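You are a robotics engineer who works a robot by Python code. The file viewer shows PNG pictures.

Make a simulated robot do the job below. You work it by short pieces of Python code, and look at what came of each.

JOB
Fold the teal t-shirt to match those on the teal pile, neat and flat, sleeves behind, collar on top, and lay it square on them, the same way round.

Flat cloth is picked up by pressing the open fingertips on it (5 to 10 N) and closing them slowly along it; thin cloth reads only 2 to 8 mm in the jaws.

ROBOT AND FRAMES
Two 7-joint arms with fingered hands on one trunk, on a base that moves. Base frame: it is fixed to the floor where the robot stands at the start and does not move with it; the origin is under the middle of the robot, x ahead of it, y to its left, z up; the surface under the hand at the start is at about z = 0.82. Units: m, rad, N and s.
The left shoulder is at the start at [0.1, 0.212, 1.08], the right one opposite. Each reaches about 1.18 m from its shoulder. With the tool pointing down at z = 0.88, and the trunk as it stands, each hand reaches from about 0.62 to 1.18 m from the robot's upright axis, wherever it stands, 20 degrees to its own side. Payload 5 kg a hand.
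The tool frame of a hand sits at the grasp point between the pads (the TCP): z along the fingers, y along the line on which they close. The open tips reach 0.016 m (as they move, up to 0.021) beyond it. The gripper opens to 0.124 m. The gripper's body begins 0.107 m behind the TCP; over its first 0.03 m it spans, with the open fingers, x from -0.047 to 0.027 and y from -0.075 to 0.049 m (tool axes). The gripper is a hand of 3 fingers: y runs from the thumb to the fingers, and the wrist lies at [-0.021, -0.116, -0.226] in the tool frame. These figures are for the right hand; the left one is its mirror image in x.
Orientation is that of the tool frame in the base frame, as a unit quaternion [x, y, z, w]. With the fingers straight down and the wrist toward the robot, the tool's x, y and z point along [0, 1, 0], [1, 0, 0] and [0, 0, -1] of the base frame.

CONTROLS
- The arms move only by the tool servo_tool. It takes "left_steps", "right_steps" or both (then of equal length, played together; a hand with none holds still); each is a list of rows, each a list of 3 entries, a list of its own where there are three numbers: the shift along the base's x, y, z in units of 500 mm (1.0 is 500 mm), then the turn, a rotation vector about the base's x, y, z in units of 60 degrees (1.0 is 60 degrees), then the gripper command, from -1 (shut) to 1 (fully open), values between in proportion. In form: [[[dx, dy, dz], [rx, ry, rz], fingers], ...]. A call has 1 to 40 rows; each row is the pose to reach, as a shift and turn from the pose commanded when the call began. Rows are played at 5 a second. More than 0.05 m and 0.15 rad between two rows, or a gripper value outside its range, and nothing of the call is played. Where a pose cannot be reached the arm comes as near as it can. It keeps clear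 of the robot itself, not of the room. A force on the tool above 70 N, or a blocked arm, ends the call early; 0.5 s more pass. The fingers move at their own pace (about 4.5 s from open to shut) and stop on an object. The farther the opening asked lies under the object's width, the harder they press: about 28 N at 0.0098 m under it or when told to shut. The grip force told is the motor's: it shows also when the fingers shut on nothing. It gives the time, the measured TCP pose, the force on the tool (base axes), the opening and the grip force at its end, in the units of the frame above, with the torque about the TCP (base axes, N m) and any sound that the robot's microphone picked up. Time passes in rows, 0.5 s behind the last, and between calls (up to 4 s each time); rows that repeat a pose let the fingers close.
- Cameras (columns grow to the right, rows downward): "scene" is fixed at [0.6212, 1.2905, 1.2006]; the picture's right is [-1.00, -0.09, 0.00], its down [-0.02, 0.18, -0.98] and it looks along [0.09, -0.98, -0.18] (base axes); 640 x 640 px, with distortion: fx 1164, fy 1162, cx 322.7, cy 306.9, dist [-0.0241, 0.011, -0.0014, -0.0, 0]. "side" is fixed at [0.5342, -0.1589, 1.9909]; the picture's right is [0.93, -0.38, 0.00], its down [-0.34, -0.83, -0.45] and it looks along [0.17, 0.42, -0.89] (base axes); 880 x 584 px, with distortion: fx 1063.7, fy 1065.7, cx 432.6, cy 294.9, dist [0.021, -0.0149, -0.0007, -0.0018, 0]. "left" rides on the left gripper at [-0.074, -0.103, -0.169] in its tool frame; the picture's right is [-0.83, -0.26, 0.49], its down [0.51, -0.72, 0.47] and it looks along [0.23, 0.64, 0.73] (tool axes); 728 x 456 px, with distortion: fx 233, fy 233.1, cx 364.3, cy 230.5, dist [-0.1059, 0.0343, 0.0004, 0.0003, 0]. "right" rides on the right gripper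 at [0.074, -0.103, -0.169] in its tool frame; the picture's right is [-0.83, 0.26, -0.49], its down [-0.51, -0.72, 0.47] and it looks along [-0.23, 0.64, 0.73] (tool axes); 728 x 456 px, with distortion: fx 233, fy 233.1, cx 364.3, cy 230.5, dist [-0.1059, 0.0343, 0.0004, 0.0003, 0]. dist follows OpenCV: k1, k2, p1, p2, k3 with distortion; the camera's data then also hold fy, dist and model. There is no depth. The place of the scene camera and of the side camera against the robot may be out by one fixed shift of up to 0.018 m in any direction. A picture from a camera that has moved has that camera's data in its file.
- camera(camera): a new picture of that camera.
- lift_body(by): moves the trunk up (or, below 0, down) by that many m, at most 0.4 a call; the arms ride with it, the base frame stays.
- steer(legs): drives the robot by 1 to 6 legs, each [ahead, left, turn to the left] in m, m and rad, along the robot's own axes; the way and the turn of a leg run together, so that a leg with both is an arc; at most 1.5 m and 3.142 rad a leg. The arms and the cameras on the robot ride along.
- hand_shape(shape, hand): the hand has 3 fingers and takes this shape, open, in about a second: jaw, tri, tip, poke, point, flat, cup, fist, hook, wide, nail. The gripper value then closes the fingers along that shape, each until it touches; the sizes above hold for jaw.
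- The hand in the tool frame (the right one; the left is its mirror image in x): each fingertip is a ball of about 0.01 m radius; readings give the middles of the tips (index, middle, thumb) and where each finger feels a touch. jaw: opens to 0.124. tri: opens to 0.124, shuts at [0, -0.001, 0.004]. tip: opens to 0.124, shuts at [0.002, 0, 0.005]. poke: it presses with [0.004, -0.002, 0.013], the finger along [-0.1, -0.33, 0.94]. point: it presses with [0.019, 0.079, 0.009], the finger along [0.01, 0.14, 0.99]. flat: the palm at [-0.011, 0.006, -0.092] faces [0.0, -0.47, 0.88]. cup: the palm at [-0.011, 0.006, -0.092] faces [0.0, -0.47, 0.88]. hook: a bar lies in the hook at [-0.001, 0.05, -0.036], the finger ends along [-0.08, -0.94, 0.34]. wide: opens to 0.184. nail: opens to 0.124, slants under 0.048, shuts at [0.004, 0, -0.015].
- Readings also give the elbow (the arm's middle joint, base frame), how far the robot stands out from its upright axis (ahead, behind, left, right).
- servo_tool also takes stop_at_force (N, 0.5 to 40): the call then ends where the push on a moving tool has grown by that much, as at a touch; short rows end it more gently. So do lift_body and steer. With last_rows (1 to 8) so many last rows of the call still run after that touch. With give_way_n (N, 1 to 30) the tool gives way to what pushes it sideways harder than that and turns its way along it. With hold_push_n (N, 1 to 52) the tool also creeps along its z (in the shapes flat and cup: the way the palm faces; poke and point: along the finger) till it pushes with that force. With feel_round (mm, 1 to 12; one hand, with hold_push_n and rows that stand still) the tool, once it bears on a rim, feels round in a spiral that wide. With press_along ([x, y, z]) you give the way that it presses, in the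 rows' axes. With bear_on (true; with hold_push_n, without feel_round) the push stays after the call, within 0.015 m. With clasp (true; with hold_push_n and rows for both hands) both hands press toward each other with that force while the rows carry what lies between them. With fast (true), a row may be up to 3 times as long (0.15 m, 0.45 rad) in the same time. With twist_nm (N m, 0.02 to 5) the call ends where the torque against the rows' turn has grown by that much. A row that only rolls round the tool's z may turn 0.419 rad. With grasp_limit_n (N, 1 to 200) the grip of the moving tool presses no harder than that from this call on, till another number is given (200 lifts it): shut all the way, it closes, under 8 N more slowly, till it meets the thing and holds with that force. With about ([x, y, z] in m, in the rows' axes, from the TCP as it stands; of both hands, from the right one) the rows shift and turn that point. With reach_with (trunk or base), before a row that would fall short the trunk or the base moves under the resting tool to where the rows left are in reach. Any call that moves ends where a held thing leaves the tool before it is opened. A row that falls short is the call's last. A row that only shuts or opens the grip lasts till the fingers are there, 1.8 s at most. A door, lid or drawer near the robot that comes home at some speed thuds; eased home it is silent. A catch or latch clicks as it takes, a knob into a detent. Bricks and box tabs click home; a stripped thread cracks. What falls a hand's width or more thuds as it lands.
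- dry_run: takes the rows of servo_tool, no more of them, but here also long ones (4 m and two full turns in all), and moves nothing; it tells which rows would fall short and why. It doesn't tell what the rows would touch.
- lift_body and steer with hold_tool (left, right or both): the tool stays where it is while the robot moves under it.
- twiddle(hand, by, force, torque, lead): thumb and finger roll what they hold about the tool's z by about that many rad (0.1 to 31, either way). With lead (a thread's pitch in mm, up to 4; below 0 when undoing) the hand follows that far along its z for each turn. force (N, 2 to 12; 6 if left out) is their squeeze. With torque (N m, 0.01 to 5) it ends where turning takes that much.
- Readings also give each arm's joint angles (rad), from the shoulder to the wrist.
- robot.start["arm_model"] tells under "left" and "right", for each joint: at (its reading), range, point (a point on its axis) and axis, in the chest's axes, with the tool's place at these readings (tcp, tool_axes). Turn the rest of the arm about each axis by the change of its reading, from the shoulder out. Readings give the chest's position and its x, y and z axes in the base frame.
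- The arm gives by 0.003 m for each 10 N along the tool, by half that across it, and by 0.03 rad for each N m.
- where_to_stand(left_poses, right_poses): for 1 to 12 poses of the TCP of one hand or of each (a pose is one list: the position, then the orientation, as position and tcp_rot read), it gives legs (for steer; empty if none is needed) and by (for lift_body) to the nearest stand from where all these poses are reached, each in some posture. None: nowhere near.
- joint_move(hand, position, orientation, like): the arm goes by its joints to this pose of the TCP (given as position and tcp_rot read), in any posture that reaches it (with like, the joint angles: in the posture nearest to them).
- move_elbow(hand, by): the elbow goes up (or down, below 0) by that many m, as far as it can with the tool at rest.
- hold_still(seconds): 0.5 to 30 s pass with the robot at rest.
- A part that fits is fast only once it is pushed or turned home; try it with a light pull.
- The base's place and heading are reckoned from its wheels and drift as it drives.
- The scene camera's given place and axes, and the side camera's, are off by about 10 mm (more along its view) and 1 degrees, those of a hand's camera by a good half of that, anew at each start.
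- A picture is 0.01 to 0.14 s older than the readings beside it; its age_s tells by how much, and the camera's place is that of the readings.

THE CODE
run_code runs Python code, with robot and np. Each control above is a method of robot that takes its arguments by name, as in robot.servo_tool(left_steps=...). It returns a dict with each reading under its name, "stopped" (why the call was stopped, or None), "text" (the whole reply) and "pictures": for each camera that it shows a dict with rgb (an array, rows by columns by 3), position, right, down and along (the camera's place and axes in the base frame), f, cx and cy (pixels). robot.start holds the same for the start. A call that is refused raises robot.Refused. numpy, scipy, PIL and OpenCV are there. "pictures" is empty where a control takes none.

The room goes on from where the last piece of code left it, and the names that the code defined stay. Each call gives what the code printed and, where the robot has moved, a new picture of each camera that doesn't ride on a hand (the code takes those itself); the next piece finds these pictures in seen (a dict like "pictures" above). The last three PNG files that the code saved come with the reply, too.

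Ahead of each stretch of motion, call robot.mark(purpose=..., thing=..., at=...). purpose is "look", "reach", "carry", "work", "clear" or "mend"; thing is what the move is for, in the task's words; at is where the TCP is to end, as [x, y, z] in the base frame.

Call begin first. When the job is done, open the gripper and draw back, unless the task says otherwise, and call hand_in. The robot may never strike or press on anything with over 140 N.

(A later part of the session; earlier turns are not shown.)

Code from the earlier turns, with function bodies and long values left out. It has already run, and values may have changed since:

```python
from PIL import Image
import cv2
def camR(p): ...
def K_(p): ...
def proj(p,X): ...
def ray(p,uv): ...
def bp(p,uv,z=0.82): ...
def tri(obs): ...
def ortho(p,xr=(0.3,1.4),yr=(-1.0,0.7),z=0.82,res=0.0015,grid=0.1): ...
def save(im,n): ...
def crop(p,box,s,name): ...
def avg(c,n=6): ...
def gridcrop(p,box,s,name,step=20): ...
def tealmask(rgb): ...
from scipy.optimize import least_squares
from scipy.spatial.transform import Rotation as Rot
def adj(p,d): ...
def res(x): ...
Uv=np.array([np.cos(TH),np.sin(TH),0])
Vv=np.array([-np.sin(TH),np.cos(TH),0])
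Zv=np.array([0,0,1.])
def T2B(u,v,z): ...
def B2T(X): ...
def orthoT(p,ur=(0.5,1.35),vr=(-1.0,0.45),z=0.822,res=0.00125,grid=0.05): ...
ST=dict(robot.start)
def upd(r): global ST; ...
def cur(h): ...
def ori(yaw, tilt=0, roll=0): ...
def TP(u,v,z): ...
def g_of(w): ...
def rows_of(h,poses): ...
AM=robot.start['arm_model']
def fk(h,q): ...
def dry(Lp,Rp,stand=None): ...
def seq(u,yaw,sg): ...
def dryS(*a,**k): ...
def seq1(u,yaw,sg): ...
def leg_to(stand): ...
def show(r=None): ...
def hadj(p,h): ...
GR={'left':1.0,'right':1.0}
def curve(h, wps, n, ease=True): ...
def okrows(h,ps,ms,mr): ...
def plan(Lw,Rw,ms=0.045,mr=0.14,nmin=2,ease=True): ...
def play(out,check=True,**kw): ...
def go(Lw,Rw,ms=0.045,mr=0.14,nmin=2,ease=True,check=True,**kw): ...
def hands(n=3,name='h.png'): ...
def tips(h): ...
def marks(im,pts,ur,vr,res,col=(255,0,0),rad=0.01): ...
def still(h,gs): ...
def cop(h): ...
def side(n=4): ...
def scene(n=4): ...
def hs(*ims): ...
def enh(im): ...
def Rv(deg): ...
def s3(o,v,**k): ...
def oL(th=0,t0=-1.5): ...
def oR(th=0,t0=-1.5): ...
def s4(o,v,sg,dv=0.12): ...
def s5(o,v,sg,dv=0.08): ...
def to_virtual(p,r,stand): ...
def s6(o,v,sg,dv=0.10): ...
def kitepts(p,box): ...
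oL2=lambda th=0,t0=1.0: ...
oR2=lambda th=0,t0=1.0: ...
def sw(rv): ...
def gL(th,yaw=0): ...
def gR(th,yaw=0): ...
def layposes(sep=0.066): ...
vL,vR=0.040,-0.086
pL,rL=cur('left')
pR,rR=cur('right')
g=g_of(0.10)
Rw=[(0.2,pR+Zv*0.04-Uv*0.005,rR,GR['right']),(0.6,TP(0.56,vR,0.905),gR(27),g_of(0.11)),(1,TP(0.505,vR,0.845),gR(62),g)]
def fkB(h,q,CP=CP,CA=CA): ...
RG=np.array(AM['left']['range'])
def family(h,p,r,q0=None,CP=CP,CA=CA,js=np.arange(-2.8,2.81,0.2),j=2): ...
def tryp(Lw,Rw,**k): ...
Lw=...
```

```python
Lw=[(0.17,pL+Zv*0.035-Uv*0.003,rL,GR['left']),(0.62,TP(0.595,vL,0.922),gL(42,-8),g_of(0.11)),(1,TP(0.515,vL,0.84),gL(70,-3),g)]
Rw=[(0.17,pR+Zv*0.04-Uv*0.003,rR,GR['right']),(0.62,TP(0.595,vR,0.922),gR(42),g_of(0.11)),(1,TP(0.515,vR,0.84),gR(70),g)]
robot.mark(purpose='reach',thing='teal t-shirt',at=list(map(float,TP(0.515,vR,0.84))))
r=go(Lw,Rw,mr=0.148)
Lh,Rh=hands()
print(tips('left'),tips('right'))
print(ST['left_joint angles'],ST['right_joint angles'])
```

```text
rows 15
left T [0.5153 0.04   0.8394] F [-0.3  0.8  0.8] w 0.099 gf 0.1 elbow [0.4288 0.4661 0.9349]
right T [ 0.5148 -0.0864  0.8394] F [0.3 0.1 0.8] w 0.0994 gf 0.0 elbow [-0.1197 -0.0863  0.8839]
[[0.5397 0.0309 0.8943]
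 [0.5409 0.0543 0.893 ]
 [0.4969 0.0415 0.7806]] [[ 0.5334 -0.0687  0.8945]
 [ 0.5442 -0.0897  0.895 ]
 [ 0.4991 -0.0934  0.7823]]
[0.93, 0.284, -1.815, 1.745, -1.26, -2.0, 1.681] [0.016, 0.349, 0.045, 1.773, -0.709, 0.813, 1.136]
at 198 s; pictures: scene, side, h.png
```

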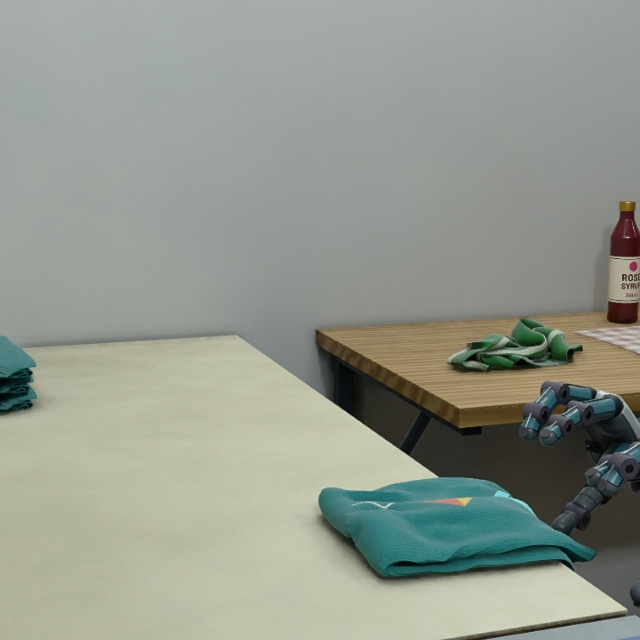

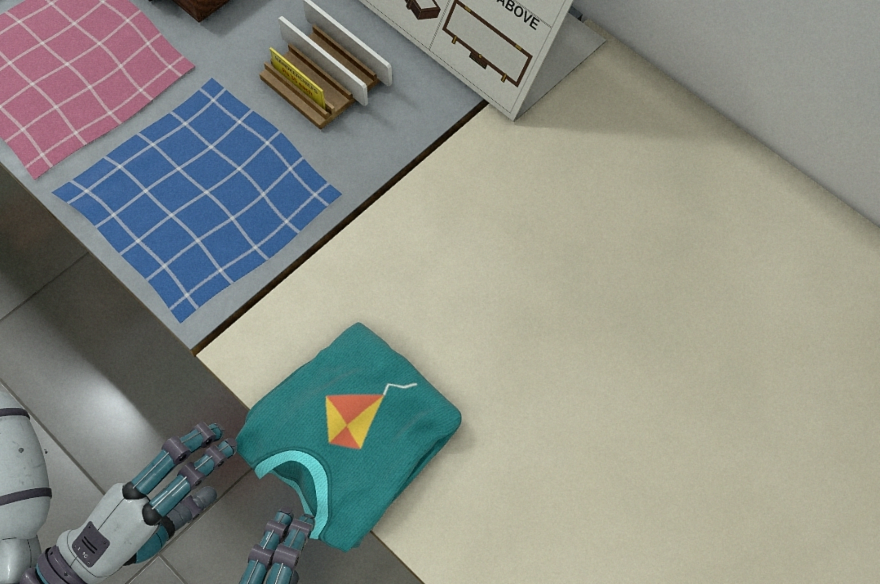

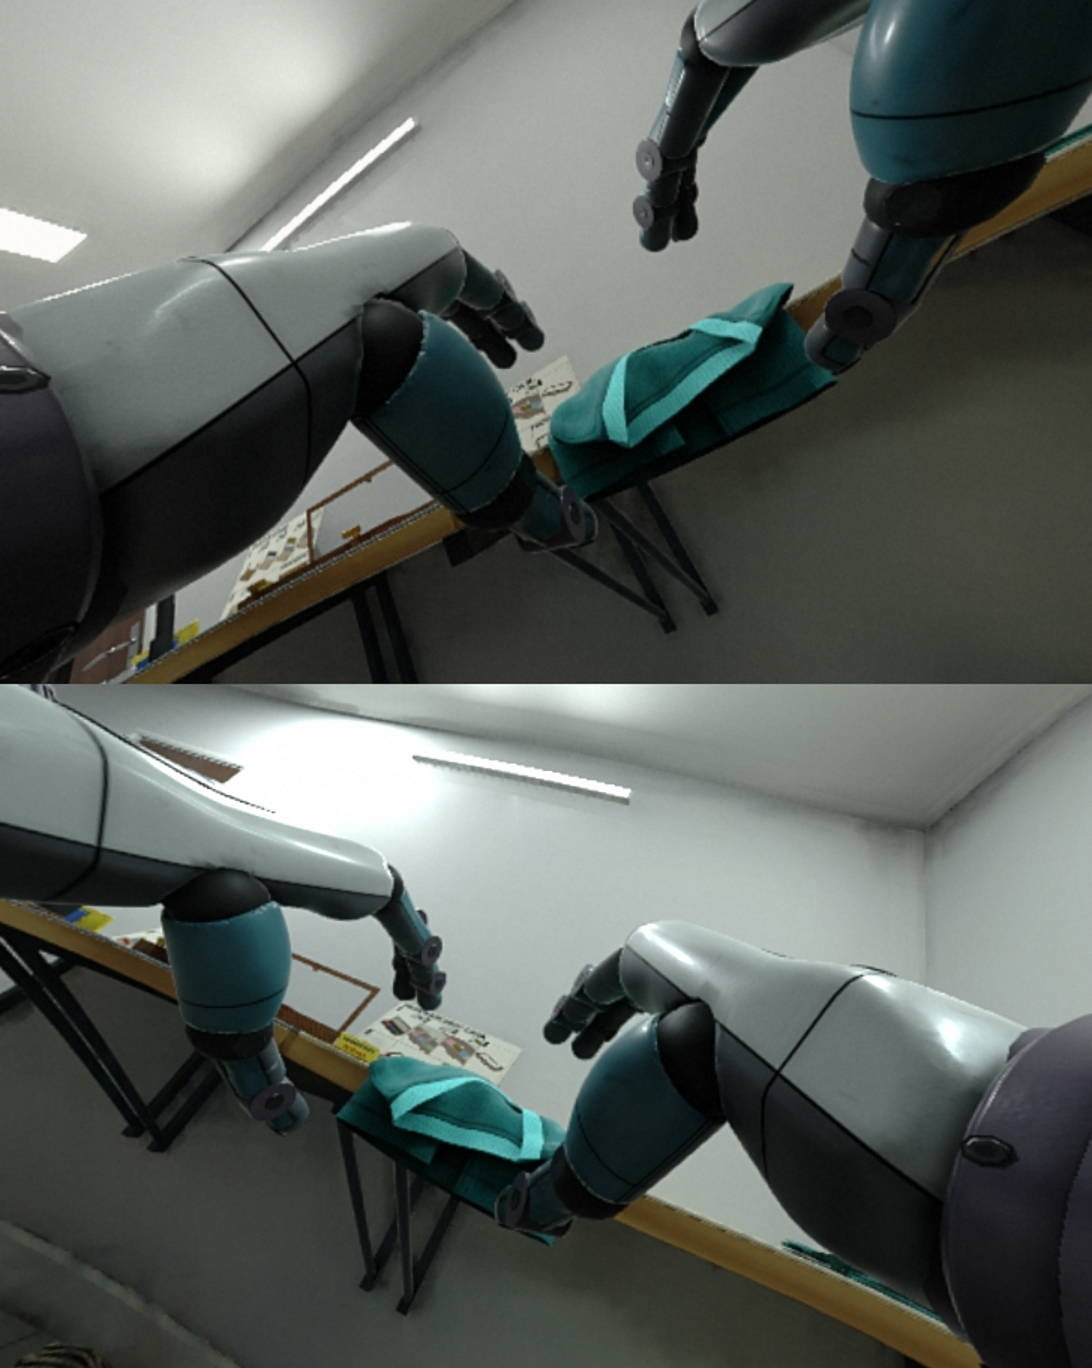

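```python
Lh,Rh=hands(8)
def zoom(p,box,s,gain=2.2,gam=0.7,step=10):
    im=Image.fromarray(p['rgb']).crop(box); im=im.resize((int(im.width*s),int(im.height*s)),Image.BICUBIC)
    a=(np.clip(np.asarray(im)/255*gain,0,1)**gam*255).astype(np.uint8).copy()
    for x in range((box[0]//step+1)*step,box[2],step):
        X=int((x-box[0]+0.5)*s); cv2.line(a,(X,0),(X,6),(255,0,0),1)
        if x%(2*step)==0: cv2.putText(a,str(x),(X-12,18),0,0.4,(255,0,0),1)
    for y in range((box[1]//step+1)*step,box[3],step):
        Y=int((y-box[1]+0.5)*s); cv2.line(a,(0,Y),(6,Y),(255,0,0),1)
        if y%(2*step)==0: cv2.putText(a,str(y),(8,Y+4),0,0.4,(255,0,0),1)
    return a
bL=(340,170,580,370); bR=(200,230,440,390)
save(zoom(Lh,bL,5),'a.png'); save(zoom(Rh,bR,5),'b.png')
print(B2T(Lh['position']),B2T(Rh['position']))
```

```text
[ 0.3208 -0.0176  0.7952] [ 0.3102 -0.1065  0.8017]
at 198 s; pictures: h.png, a.png, b.png
```

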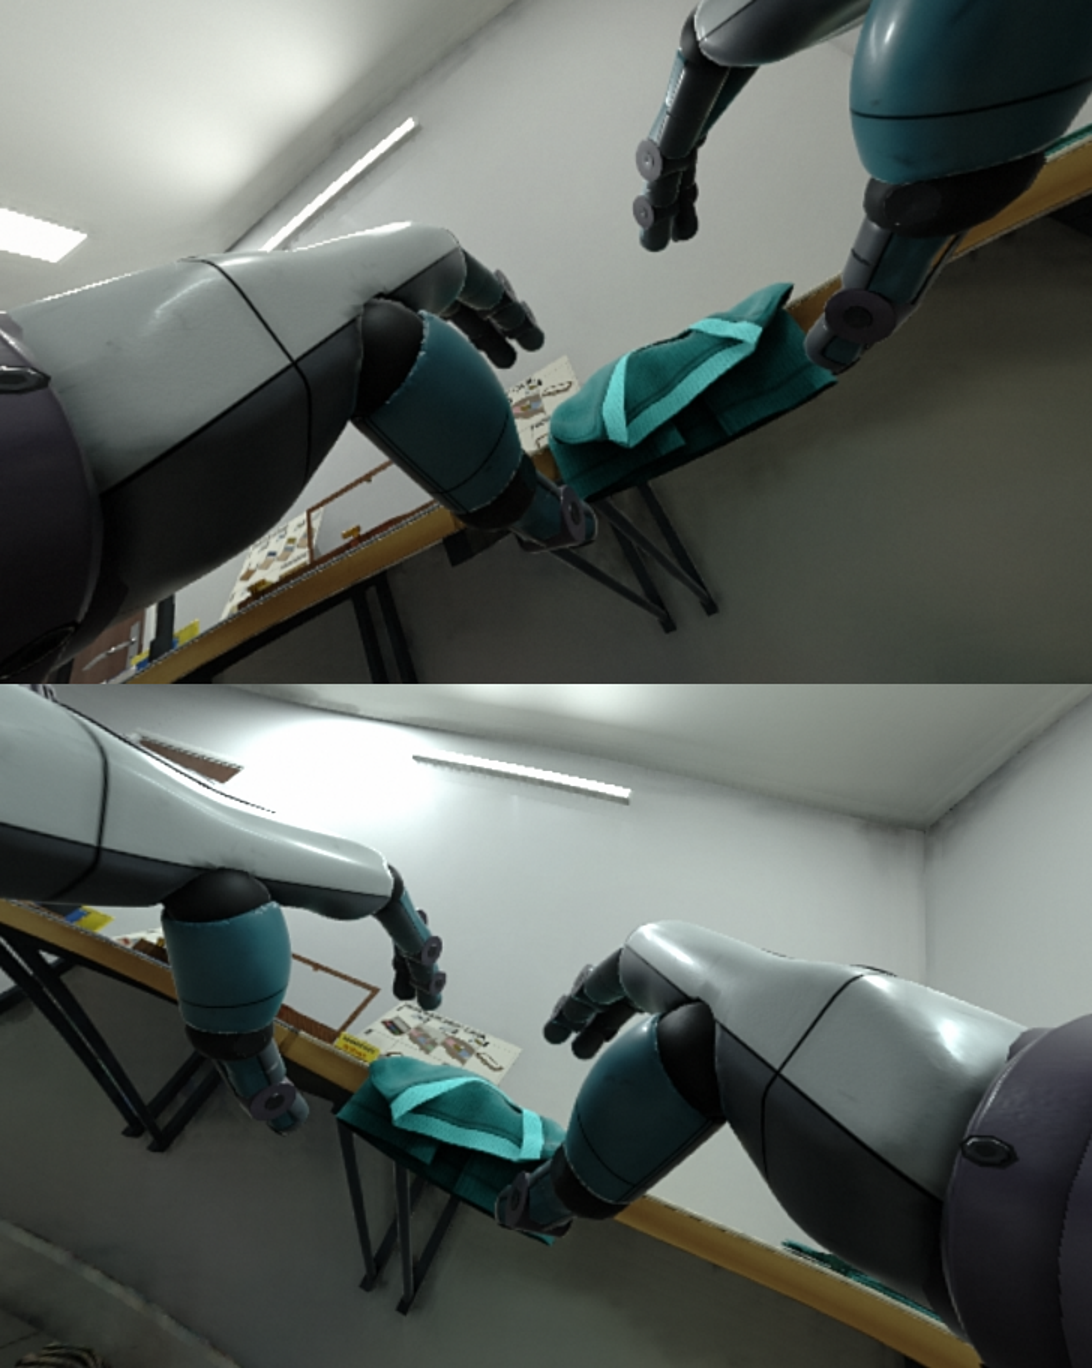

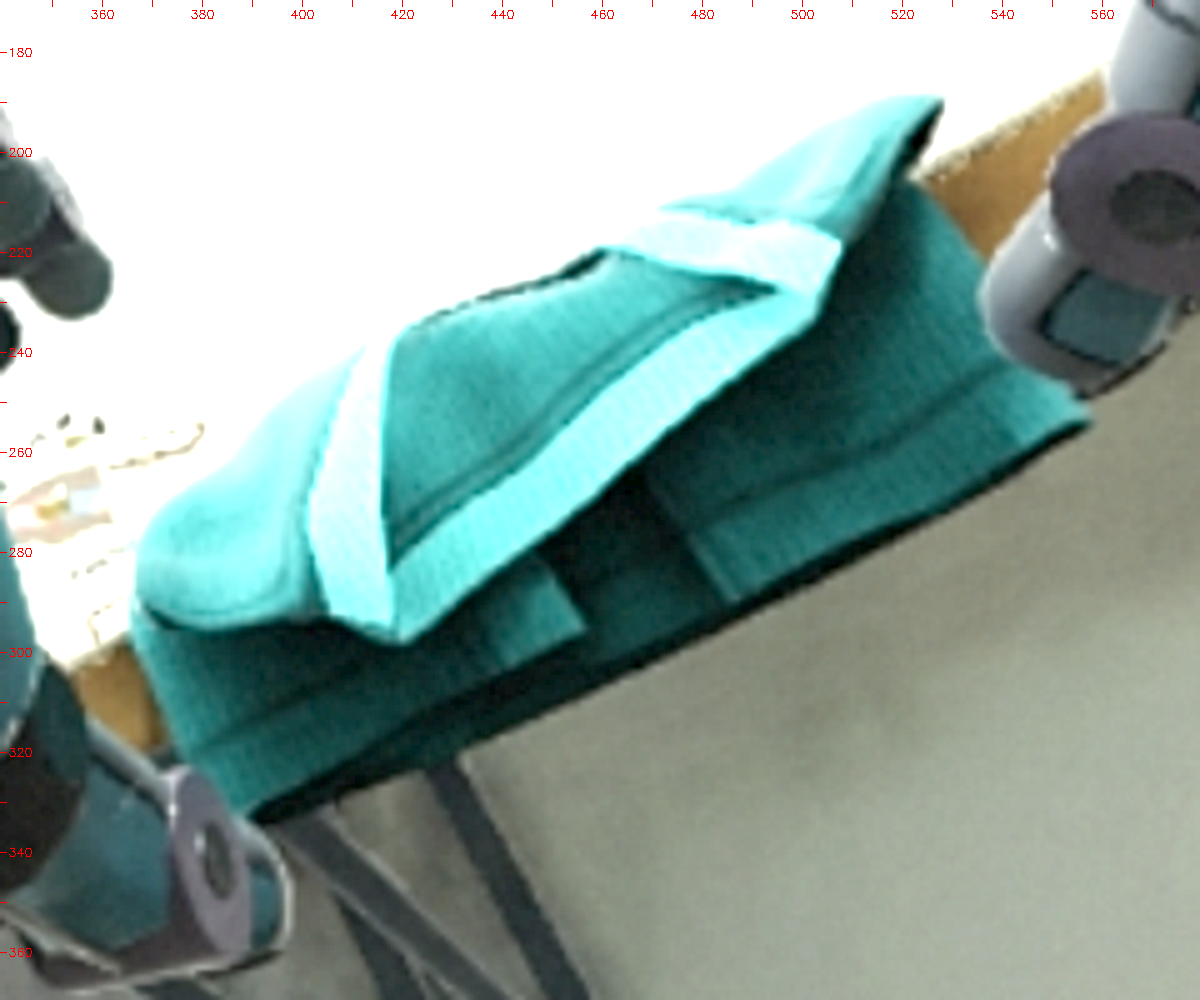

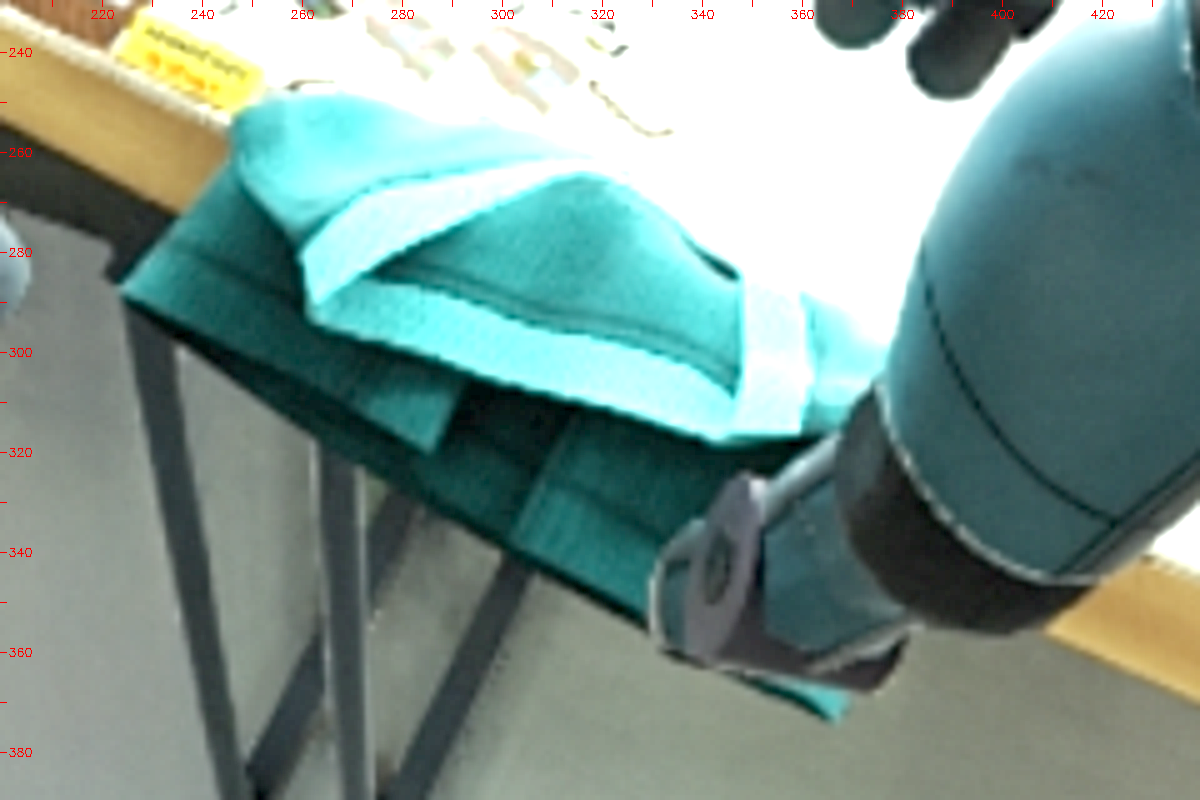

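```python
fL=lambda x,y:(bL[0]+x/5-0.5,bL[1]+y/5-0.5); fR=lambda x,y:(bR[0]+x/5-0.5,bR[1]+y/5-0.5)
pairs={'hemL':((248,815),(122,291)),'hemR':((1092,423),(838,722)),'flapL':((586,631),(432,450)),'flapR':((738,602),(508,545)),
'neckL':((400,642),(312,320)),'neckR':((815,320),(728,444)),'collL':((330,612),(302,255)),'collR':((842,240),(800,432))}
for k,(a,b) in pairs.items():
    X,e=tri([(Lh,fL(*a)),(Rh,fR(*b))]); print(k,B2T(X),e)
def onU(p,uv,u):
    d=ray(p,uv)[0]; t=(u-p['position']@Uv)/(d@Uv); return B2T(p['position']+t*d)
for u in (0.59,):
    print('L top',onU(Lh,fL(930,180),u),onU(Lh,fL(1095,75),u),onU(Lh,fL(100,655),u),'bottom',onU(Lh,fL(140,752),u))
    print('R top',onU(Rh,fR(225,128),u),onU(Rh,fR(5,10),u),onU(Rh,fR(1195,572),u),'bottom',onU(Rh,fR(178,215),u),onU(Rh,fR(5,122),u),onU(Rh,fR(1050,637),u),onU(Rh,fR(1195,700),u))
print('hem low', [onU(Lh,fL(*q),0.575) for q in ((255,825),(460,755),(740,620),(960,505),(1092,428))])
S=side()
save(orthoT(S,(0.5,0.82),(-0.2,0.15),z=0.835,res=0.0004),'a.png')
```

```text
hemL [0.5389 0.0456 0.7781] [array([1.6, 2.7]), array([ 1.2, -2.5])]
hemR [ 0.554  -0.1179  0.7697] [array([5.5, 4.7]), array([ 1.3, -6.3])]
flapL [ 0.5557 -0.0236  0.7789] [array([2.9, 3.6]), array([ 1.5, -3.9])]
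flapR [ 0.5465 -0.0487  0.7717] [array([3.8, 4.4]), array([ 1.7, -5. ])]
neckL [0.5397 0.0062 0.7919] [array([3., 4.]), array([ 1.6, -4.2])]
neckR [ 0.528  -0.0809  0.8061] [array([4.5, 4.5]), array([ 1.4, -5.6])]
collL [0.5385 0.0148 0.8021] [array([3. , 3.9]), array([ 1.4, -4.1])]
collR [ 0.526  -0.0916  0.8141] [array([5.6, 5.2]), array([ 1.4, -6.9])]
L top [ 0.59   -0.1355  0.8298] [ 0.59   -0.1762  0.8322] [0.59   0.0774 0.8239] bottom [0.59   0.078  0.7999]
R top [0.59   0.0789 0.8163] [0.59   0.1598 0.8182] [ 0.59   -0.1812  0.8172] bottom [0.59   0.077  0.7918] [0.59   0.1377 0.792 ] [ 0.59   -0.1561  0.7924] [ 0.59   -0.1892  0.7927]
hem low [array([0.575 , 0.0559, 0.776 ]), array([0.575 , 0.0107, 0.7713]), array([ 0.575 , -0.0503,  0.7708]), array([ 0.575 , -0.0968,  0.7711]), array([ 0.575 , -0.1249,  0.7724])]
at 198 s; pictures: a.png
```

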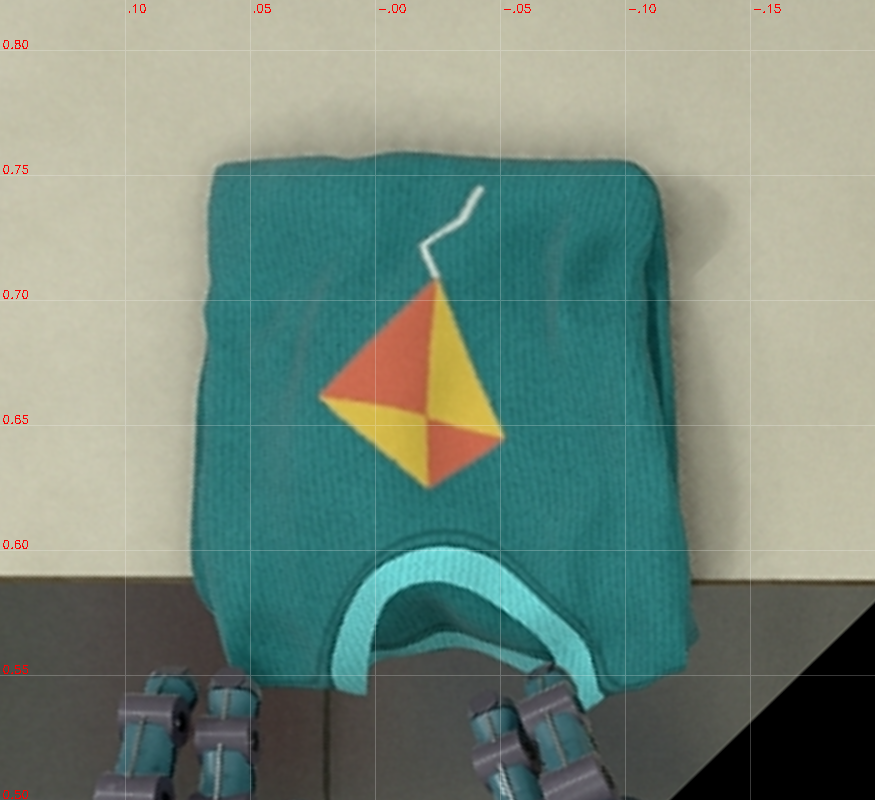

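```python
fS=lambda x,y:proj(S,TP(0.82-y*0.0004,0.15-x*0.0004,0.835))
sideobs={'neckL':fS(366,694),'collL':fS(335,690),'neckR':fS(586,709),'collR':fS(604,697)}
names=list(pairs)
X0=np.array([tri([(Lh,fL(*pairs[k][0])),(Rh,fR(*pairs[k][1]))])[0] for k in names])
edgeL=[fL(930,180),fL(1095,75),fL(100,655),(700,104-8)]; edgeL=edgeL[:3]
edgeR=[fR(225,128),fR(5,10),fR(1195,572)]
def resid(x):
    l=adj(Lh,x[:6]); r_=adj(Rh,x[6:12]); X=x[12:].reshape(-1,3); o=[]
    for i,k in enumerate(names):
        o+=list((proj(l,X[i])-fL(*pairs[k][0]))/0.7); o+=list((proj(r_,X[i])-fR(*pairs[k][1]))/0.7)
        if k in sideobs: o+=list((proj(S,X[i])-sideobs[k])/2.5)
    for c,es in ((l,edgeL),(r_,edgeR)):
        for e in es: o.append((onU(c,e,0.589)[2]-0.822)/0.0015) if False else o.append(((lambda d:(c['position']+d*(0.589-c['position']@Uv)/(d@Uv))[2])(ray(c,e)[0])-0.822)/0.0015)
    o+=list(x[:6]/PRI); o+=list(x[6:12]/PRI)
    return np.array(o)
PRI=np.array([0.015]*3+[0.004]*3)
s=least_squares(resid,np.r_[np.zeros(12),X0.ravel()],x_scale=0.01)
print(s.cost,np.round(s.x[:12],4))
for k,X in zip(names,s.x[12:].reshape(-1,3)): print(k,B2T(X))
l=adj(Lh,s.x[:6]); r_=adj(Rh,s.x[6:12])
print('bottom',onU(l,fL(140,752),0.589),onU(r_,fR(178,215),0.589),onU(r_,fR(1195,700),0.589))
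print('hem low', [onU(l,fL(*q),0.572) for q in ((255,825),(460,755),(740,620),(960,505),(1092,428))])
```

```text
17.15198692259821 [-0.0049  0.0077 -0.0054  0.0112  0.006   0.0005 -0.0078  0.0008  0.0047 -0.0046 -0.0029  0.0006]
hemL [0.5456 0.0578 0.7765]
hemR [ 0.5745 -0.1163  0.7657]
flapL [ 0.5679 -0.0139  0.7769]
flapR [ 0.5601 -0.0405  0.7689]
neckL [0.5481 0.0171 0.7909]
neckR [ 0.5407 -0.0754  0.8057]
collL [0.5475 0.0263 0.8017]
collR [ 0.5417 -0.0874  0.8146]
bottom [0.589  0.0873 0.7955] [0.589  0.0849 0.7955] [ 0.589  -0.1868  0.7979]
hem low [array([0.572 , 0.0648, 0.7714]), array([0.572 , 0.0199, 0.7662]), array([ 0.572 , -0.0406,  0.7649]), array([ 0.572 , -0.0868,  0.7647]), array([ 0.572 , -0.1147,  0.7656])]
at 198 s; pictures: none, as the robot has not moved
```

```python
PRI=np.array([0.004]*3+[0.02]*3)
s=least_squares(resid,np.r_[np.zeros(12),X0.ravel()],x_scale=0.01)
print(s.cost,np.round(s.x[:12],4))
for k,X in zip(names,s.x[12:].reshape(-1,3)): print(k,B2T(X))
l=adj(Lh,s.x[:6]); r_=adj(Rh,s.x[6:12])
print('bottom',onU(l,fL(140,752),0.589),onU(r_,fR(178,215),0.589),onU(r_,fR(1195,700),0.589))
print('hem low', [onU(l,fL(*q),0.572) for q in ((255,825),(460,755),(740,620),(960,505),(1092,428))])
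# where do the told fingertips project?
for cam,nm in ((l,'L'),(r_,'R')):
    a=cv2.resize(cam['rgb'],None,fx=2,fy=2,interpolation=cv2.INTER_CUBIC)
    a=(np.clip(a/255*1.6,0,1)**0.8*255).astype(np.uint8)
    for h in ('left','right'):
        p,R=cur(h)
        for X in p+R.apply(np.array(ST[h+'_fingertips'])):
            q=proj(cam,X)*2+0.5; d=np.linalg.norm(X-cam['position'])
            cv2.circle(a,(int(q[0]),int(q[1])),int(0.01/d*233*2),(255,0,0),1)
    save(a,nm+'.png')
Sc=scene(8)
im=Image.fromarray(Sc['rgb']).crop((440,400,640,640)).resize((1000,1200),Image.BICUBIC)
a=(np.clip(np.asarray(im)/255*1.5,0,1)**0.8*255).astype(np.uint8).copy()
for k,X in zip(names,s.x[12:].reshape(-1,3)):
    q=(proj(Sc,X)-[440,400]+0.5)*5; cv2.circle(a,(int(q[0]),int(q[1])),4,(255,0,0),-1); cv2.putText(a,k,(int(q[0])+5,int(q[1])),0,0.5,(255,0,0),1)
for h in ('left','right'):
    p,R=cur(h)
    for X in p+R.apply(np.array(ST[h+'_fingertips'])):
        q=(proj(Sc,X)-[440,400]+0.5)*5; cv2.circle(a,(int(q[0]),int(q[1])),int(0.01/np.linalg.norm(X-Sc['position'])*1164*5),(255,255,0),1)
save(a,'c.png')
```

```text
7.704877416424101 [-0.0002  0.0035 -0.0031  0.022   0.0174  0.0218 -0.0028  0.0002  0.0034 -0.0006 -0.0081  0.0128]
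hemL [0.5453 0.0565 0.7781]
hemR [ 0.5773 -0.1155  0.7657]
flapL [ 0.5685 -0.0141  0.7778]
flapR [ 0.5613 -0.0406  0.7696]
neckL [0.5478 0.0159 0.792 ]
neckR [ 0.5409 -0.0756  0.8058]
collL [0.547  0.0249 0.8028]
collR [ 0.5419 -0.0874  0.8144]
bottom [0.589  0.087  0.7977] [0.589  0.0844 0.7964] [ 0.589  -0.1844  0.7984]
hem low [array([0.572 , 0.0645, 0.7735]), array([0.572 , 0.0197, 0.7677]), array([ 0.572 , -0.0403,  0.7657]), array([ 0.572 , -0.0856,  0.7649]), array([ 0.572 , -0.1129,  0.7655])]
at 198 s; pictures: L.png, R.png, c.png
```

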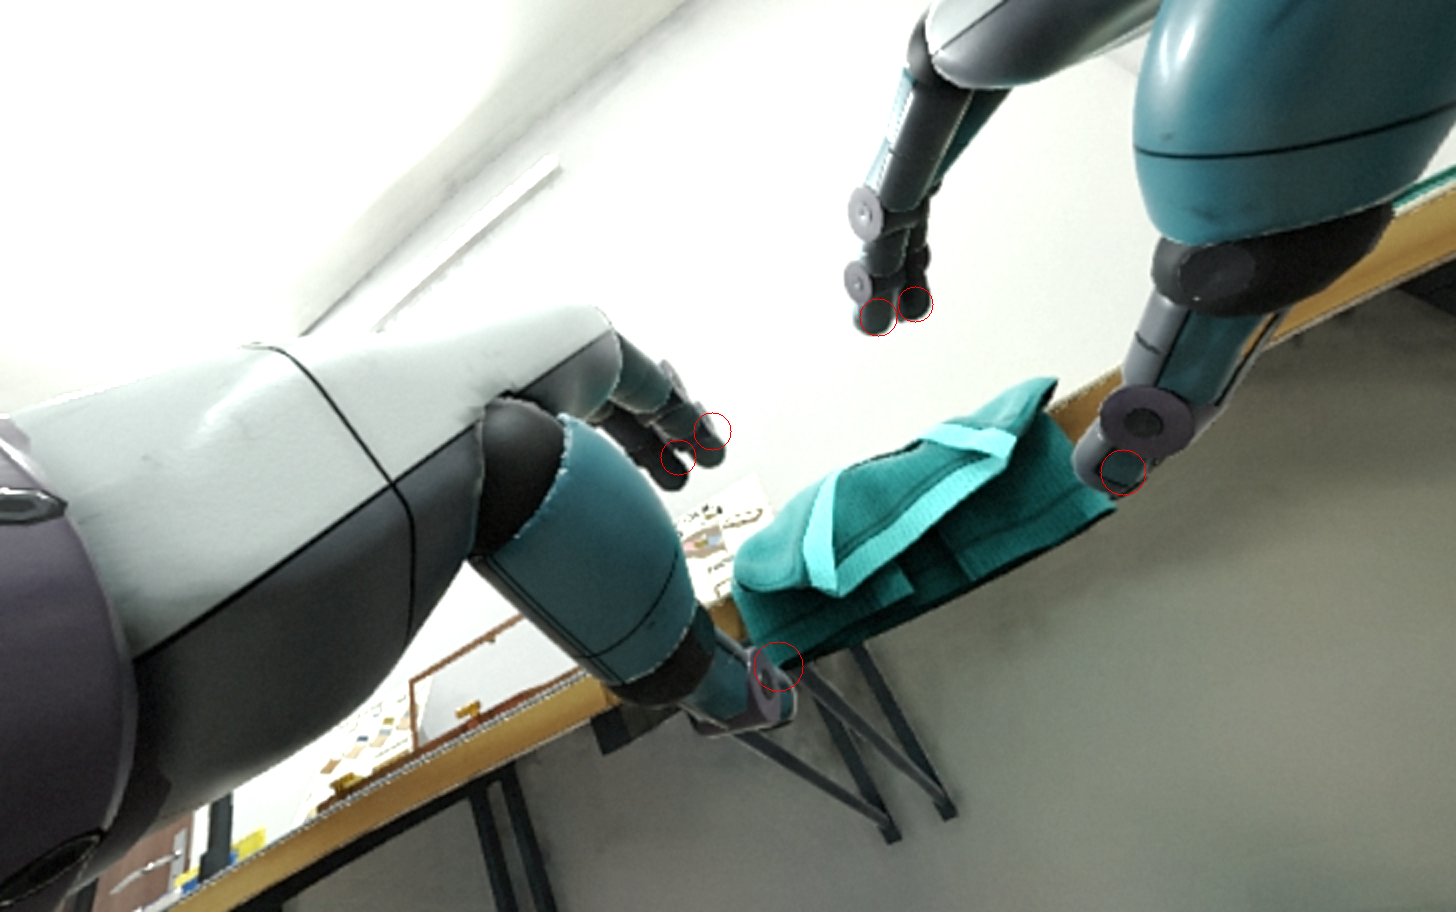

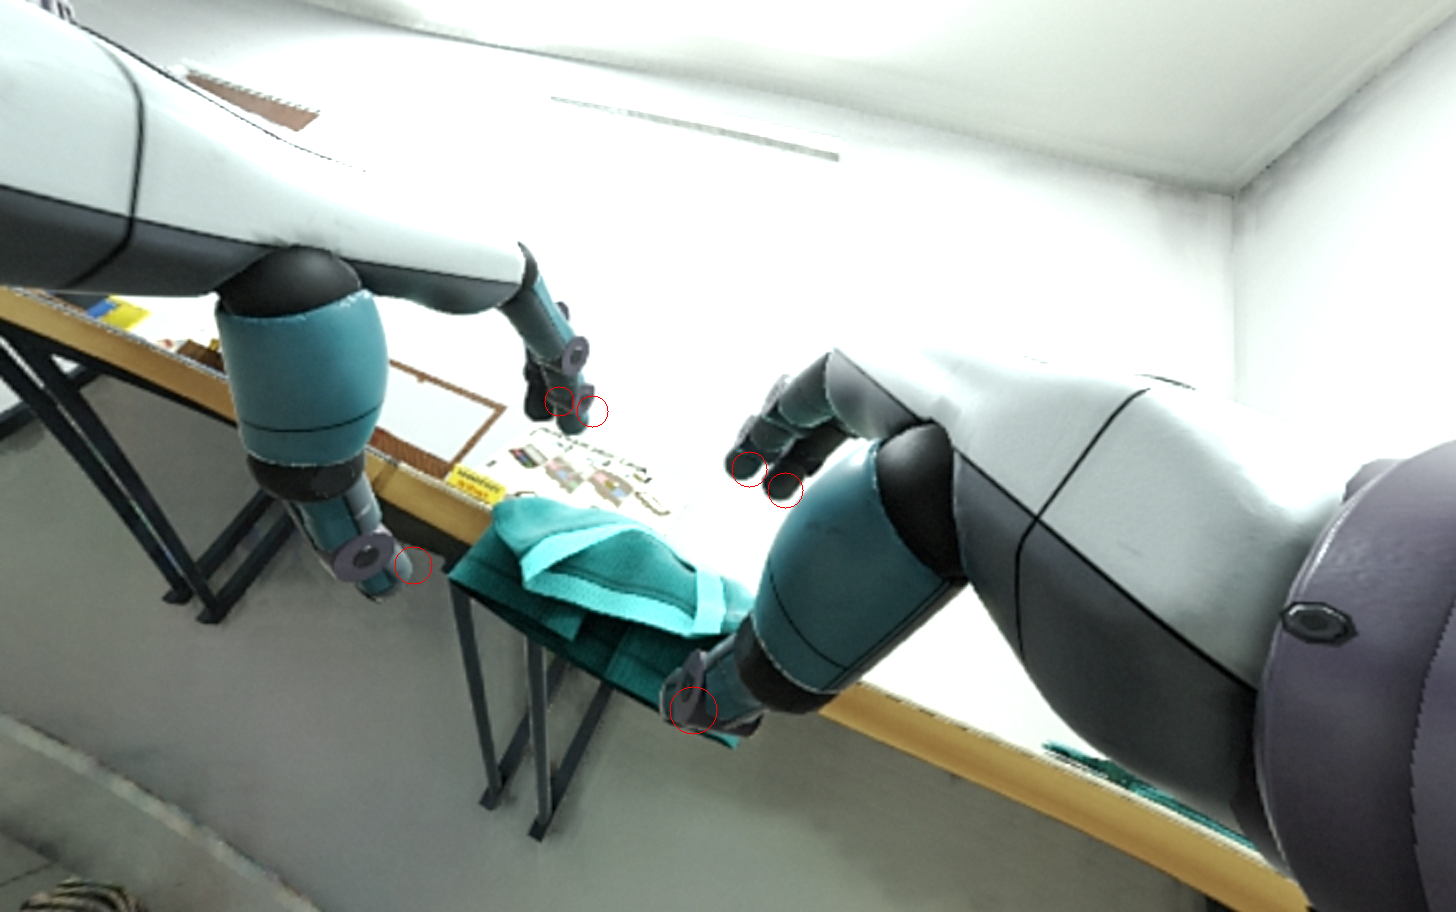

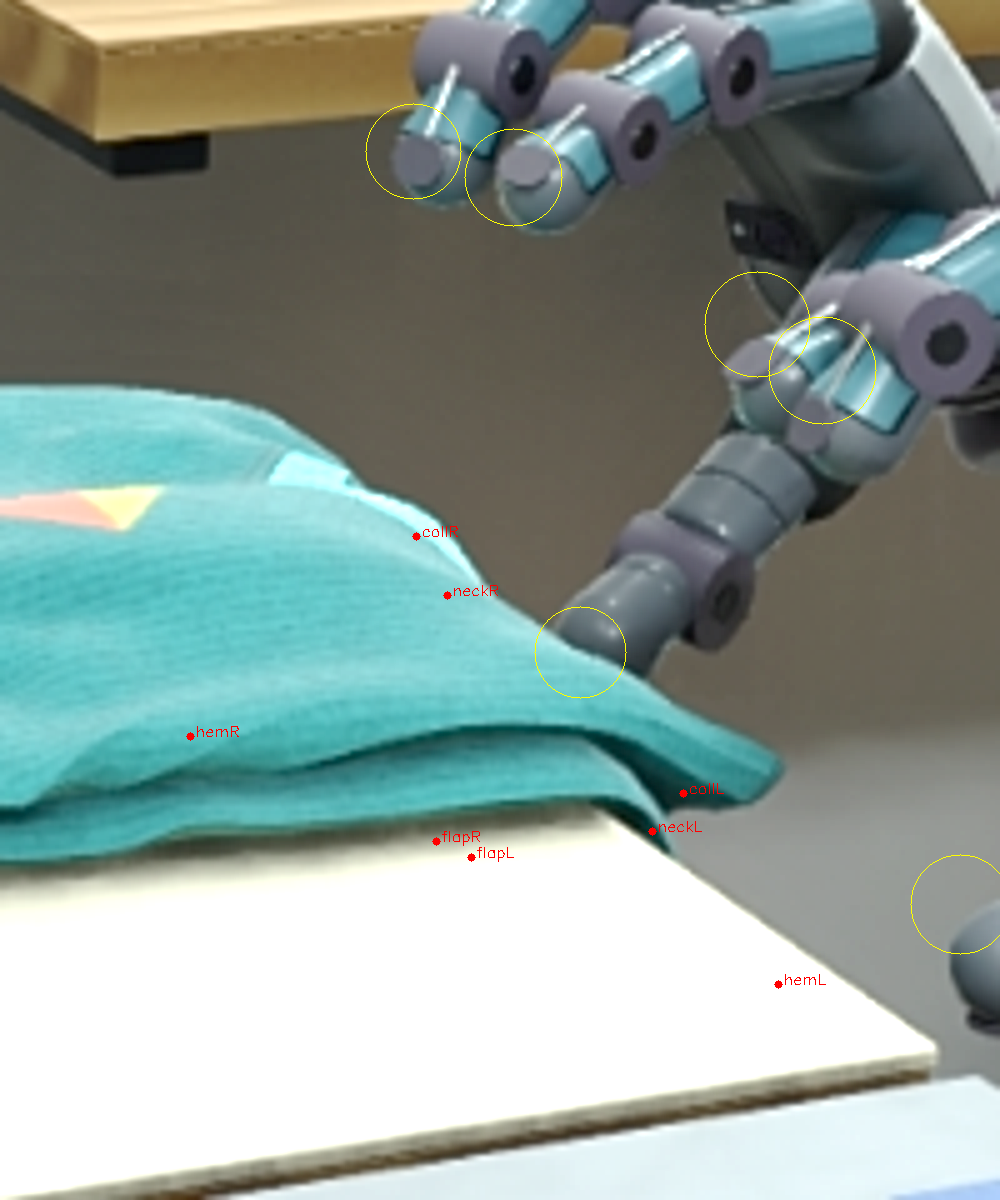

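```python
OFF={'left':np.array([0.007,-0.008,0.009]),'right':np.array([0.006,-0.002,0.001])}
def thp(h,u,v,z,th,yaw,w):
    R=ori(yaw,th,0); o=OFF[h]
    tip=TP(u+o[0],v+o[1],z+o[2])
    return tip-R.apply([0,-(w/2+0.0105),0.003]),R,g_of(w)
def W(t,*a): return (t,*thp(*a))
TH_=92
yl,yr=-10,18
entL=[W(0.5,'left',0.535,0.046,0.745,TH_-4,yl,0.124),W(1,'left',0.617,0.036,0.742,TH_,yl,0.124)]
entR=[W(0.5,'right',0.535,-0.105,0.740,TH_-4,yr,0.124),W(1,'right',0.619,-0.084,0.737,TH_,yr,0.124)]
print(tryp(entL,entR))
full_L=[(w[0]*0.5,*w[1:]) for w in entL]+[W(0.6,'left',0.592,0.037,0.757,TH_,yl,0.124),W(0.7,'left',0.577,0.038,0.778,TH_,yl,0.124),W(0.8,'left',0.572,0.038,0.806,TH_,yl,0.124),W(1,'left',0.573,0.038,0.815,65,0,0.0)]
full_R=[(w[0]*0.5,*w[1:]) for w in entR]+[W(0.6,'right',0.592,-0.087,0.753,TH_,yr,0.124),W(0.7,'right',0.577,-0.09,0.776,TH_,yr,0.124),W(0.8,'right',0.572,-0.092,0.806,TH_,yr,0.124),W(1,'right',0.573,-0.095,0.815,65,26,0.0)]
print(tryp(full_L,full_R))
for w in entL+entR: print(B2T(w[1]))
# height of the packet's right ridge in the scene picture
for v in (-0.06,-0.09,-0.11):
    d=ray(Sc,(440+60/5,400+385/5))[0]; t=(v-Sc['position']@Vv)/(d@Vv); print(B2T(Sc['position']+t*d))
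    d=ray(Sc,(440+240/5,400+402/5))[0]; t=(v-Sc['position']@Vv)/(d@Vv); print(B2T(Sc['position']+t*d))
```

```text
(6, 'every row is in reach')
(22, 'every row is in reach')
[0.5415 0.0381 0.8266]
[0.6186 0.029  0.8234]
[ 0.5406 -0.1071  0.8136]
[ 0.6197 -0.0877  0.8104]
[ 0.635  -0.06    0.8644]
[ 0.5964 -0.06    0.8569]
[ 0.6206 -0.09    0.8536]
[ 0.5808 -0.09    0.8459]
[ 0.611  -0.11    0.8464]
[ 0.5704 -0.11    0.8385]
at 198 s; pictures: scene, side
```

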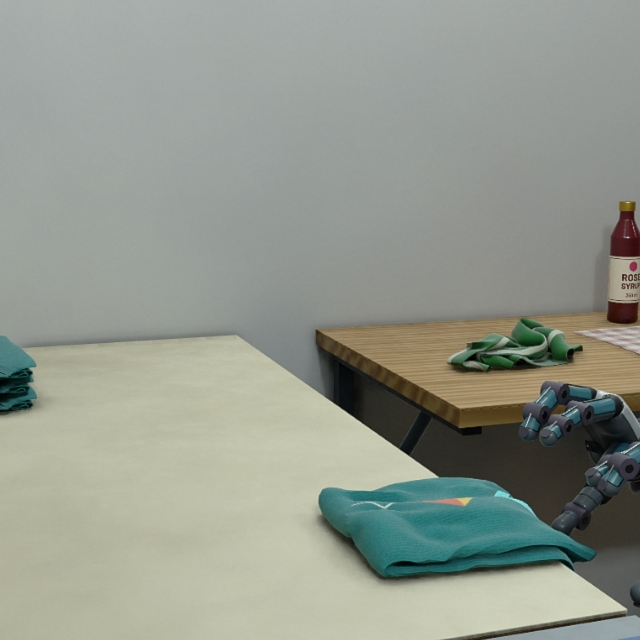

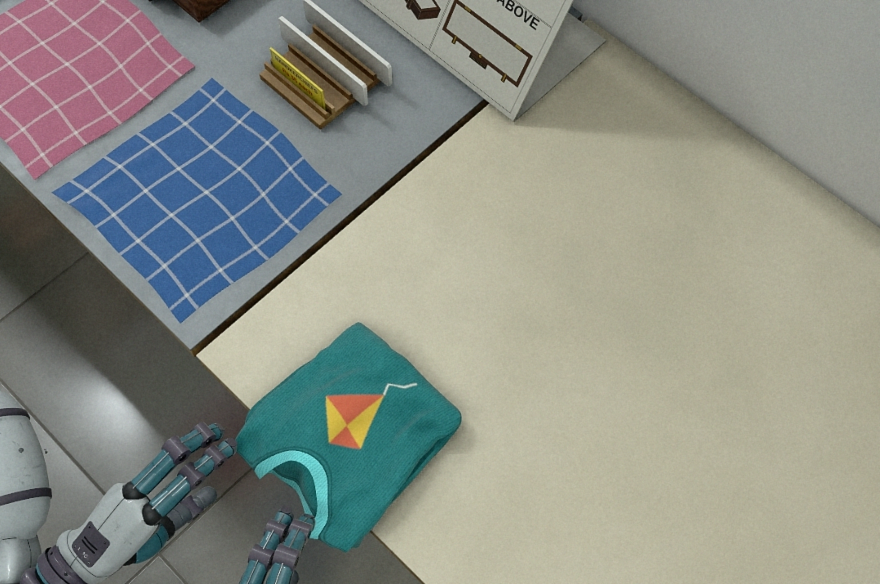

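```python
robot.mark(purpose='reach',thing='teal t-shirt',at=list(map(float,entR[-1][1])))
r=go(entL,entR,nmin=12)
Lh,Rh=hands(6)
print(tips('left'),tips('right'))
print(ST['left_joint angles'],ST['right_joint angles'])
Sc=scene(4); crop(Sc,(400,380,640,640),4,'c.png')
```

```text
rows 12
left T [0.6186 0.0284 0.824 ] F [-0.9  1.1  1. ] w 0.1238 gf 0.1 elbow [0.3905 0.4782 0.9109]
right T [ 0.6201 -0.0876  0.8101] F [-0.3 -0.3  0.9] w 0.122 gf 0.0 elbow [ 0.0233 -0.0622  0.8551]
[[0.6194 0.0189 0.8954]
 [0.6246 0.0434 0.895 ]
 [0.6222 0.0278 0.7517]] [[ 0.6188 -0.0782  0.8812]
 [ 0.628  -0.1029  0.8813]
 [ 0.6235 -0.0869  0.7381]]
[0.81, 0.288, -1.539, 1.354, -1.695, -1.714, 2.002] [0.305, 0.216, -0.098, 1.285, -0.267, 1.133, 0.613]
at 201 s; pictures: scene, side, h.png, c.png
```

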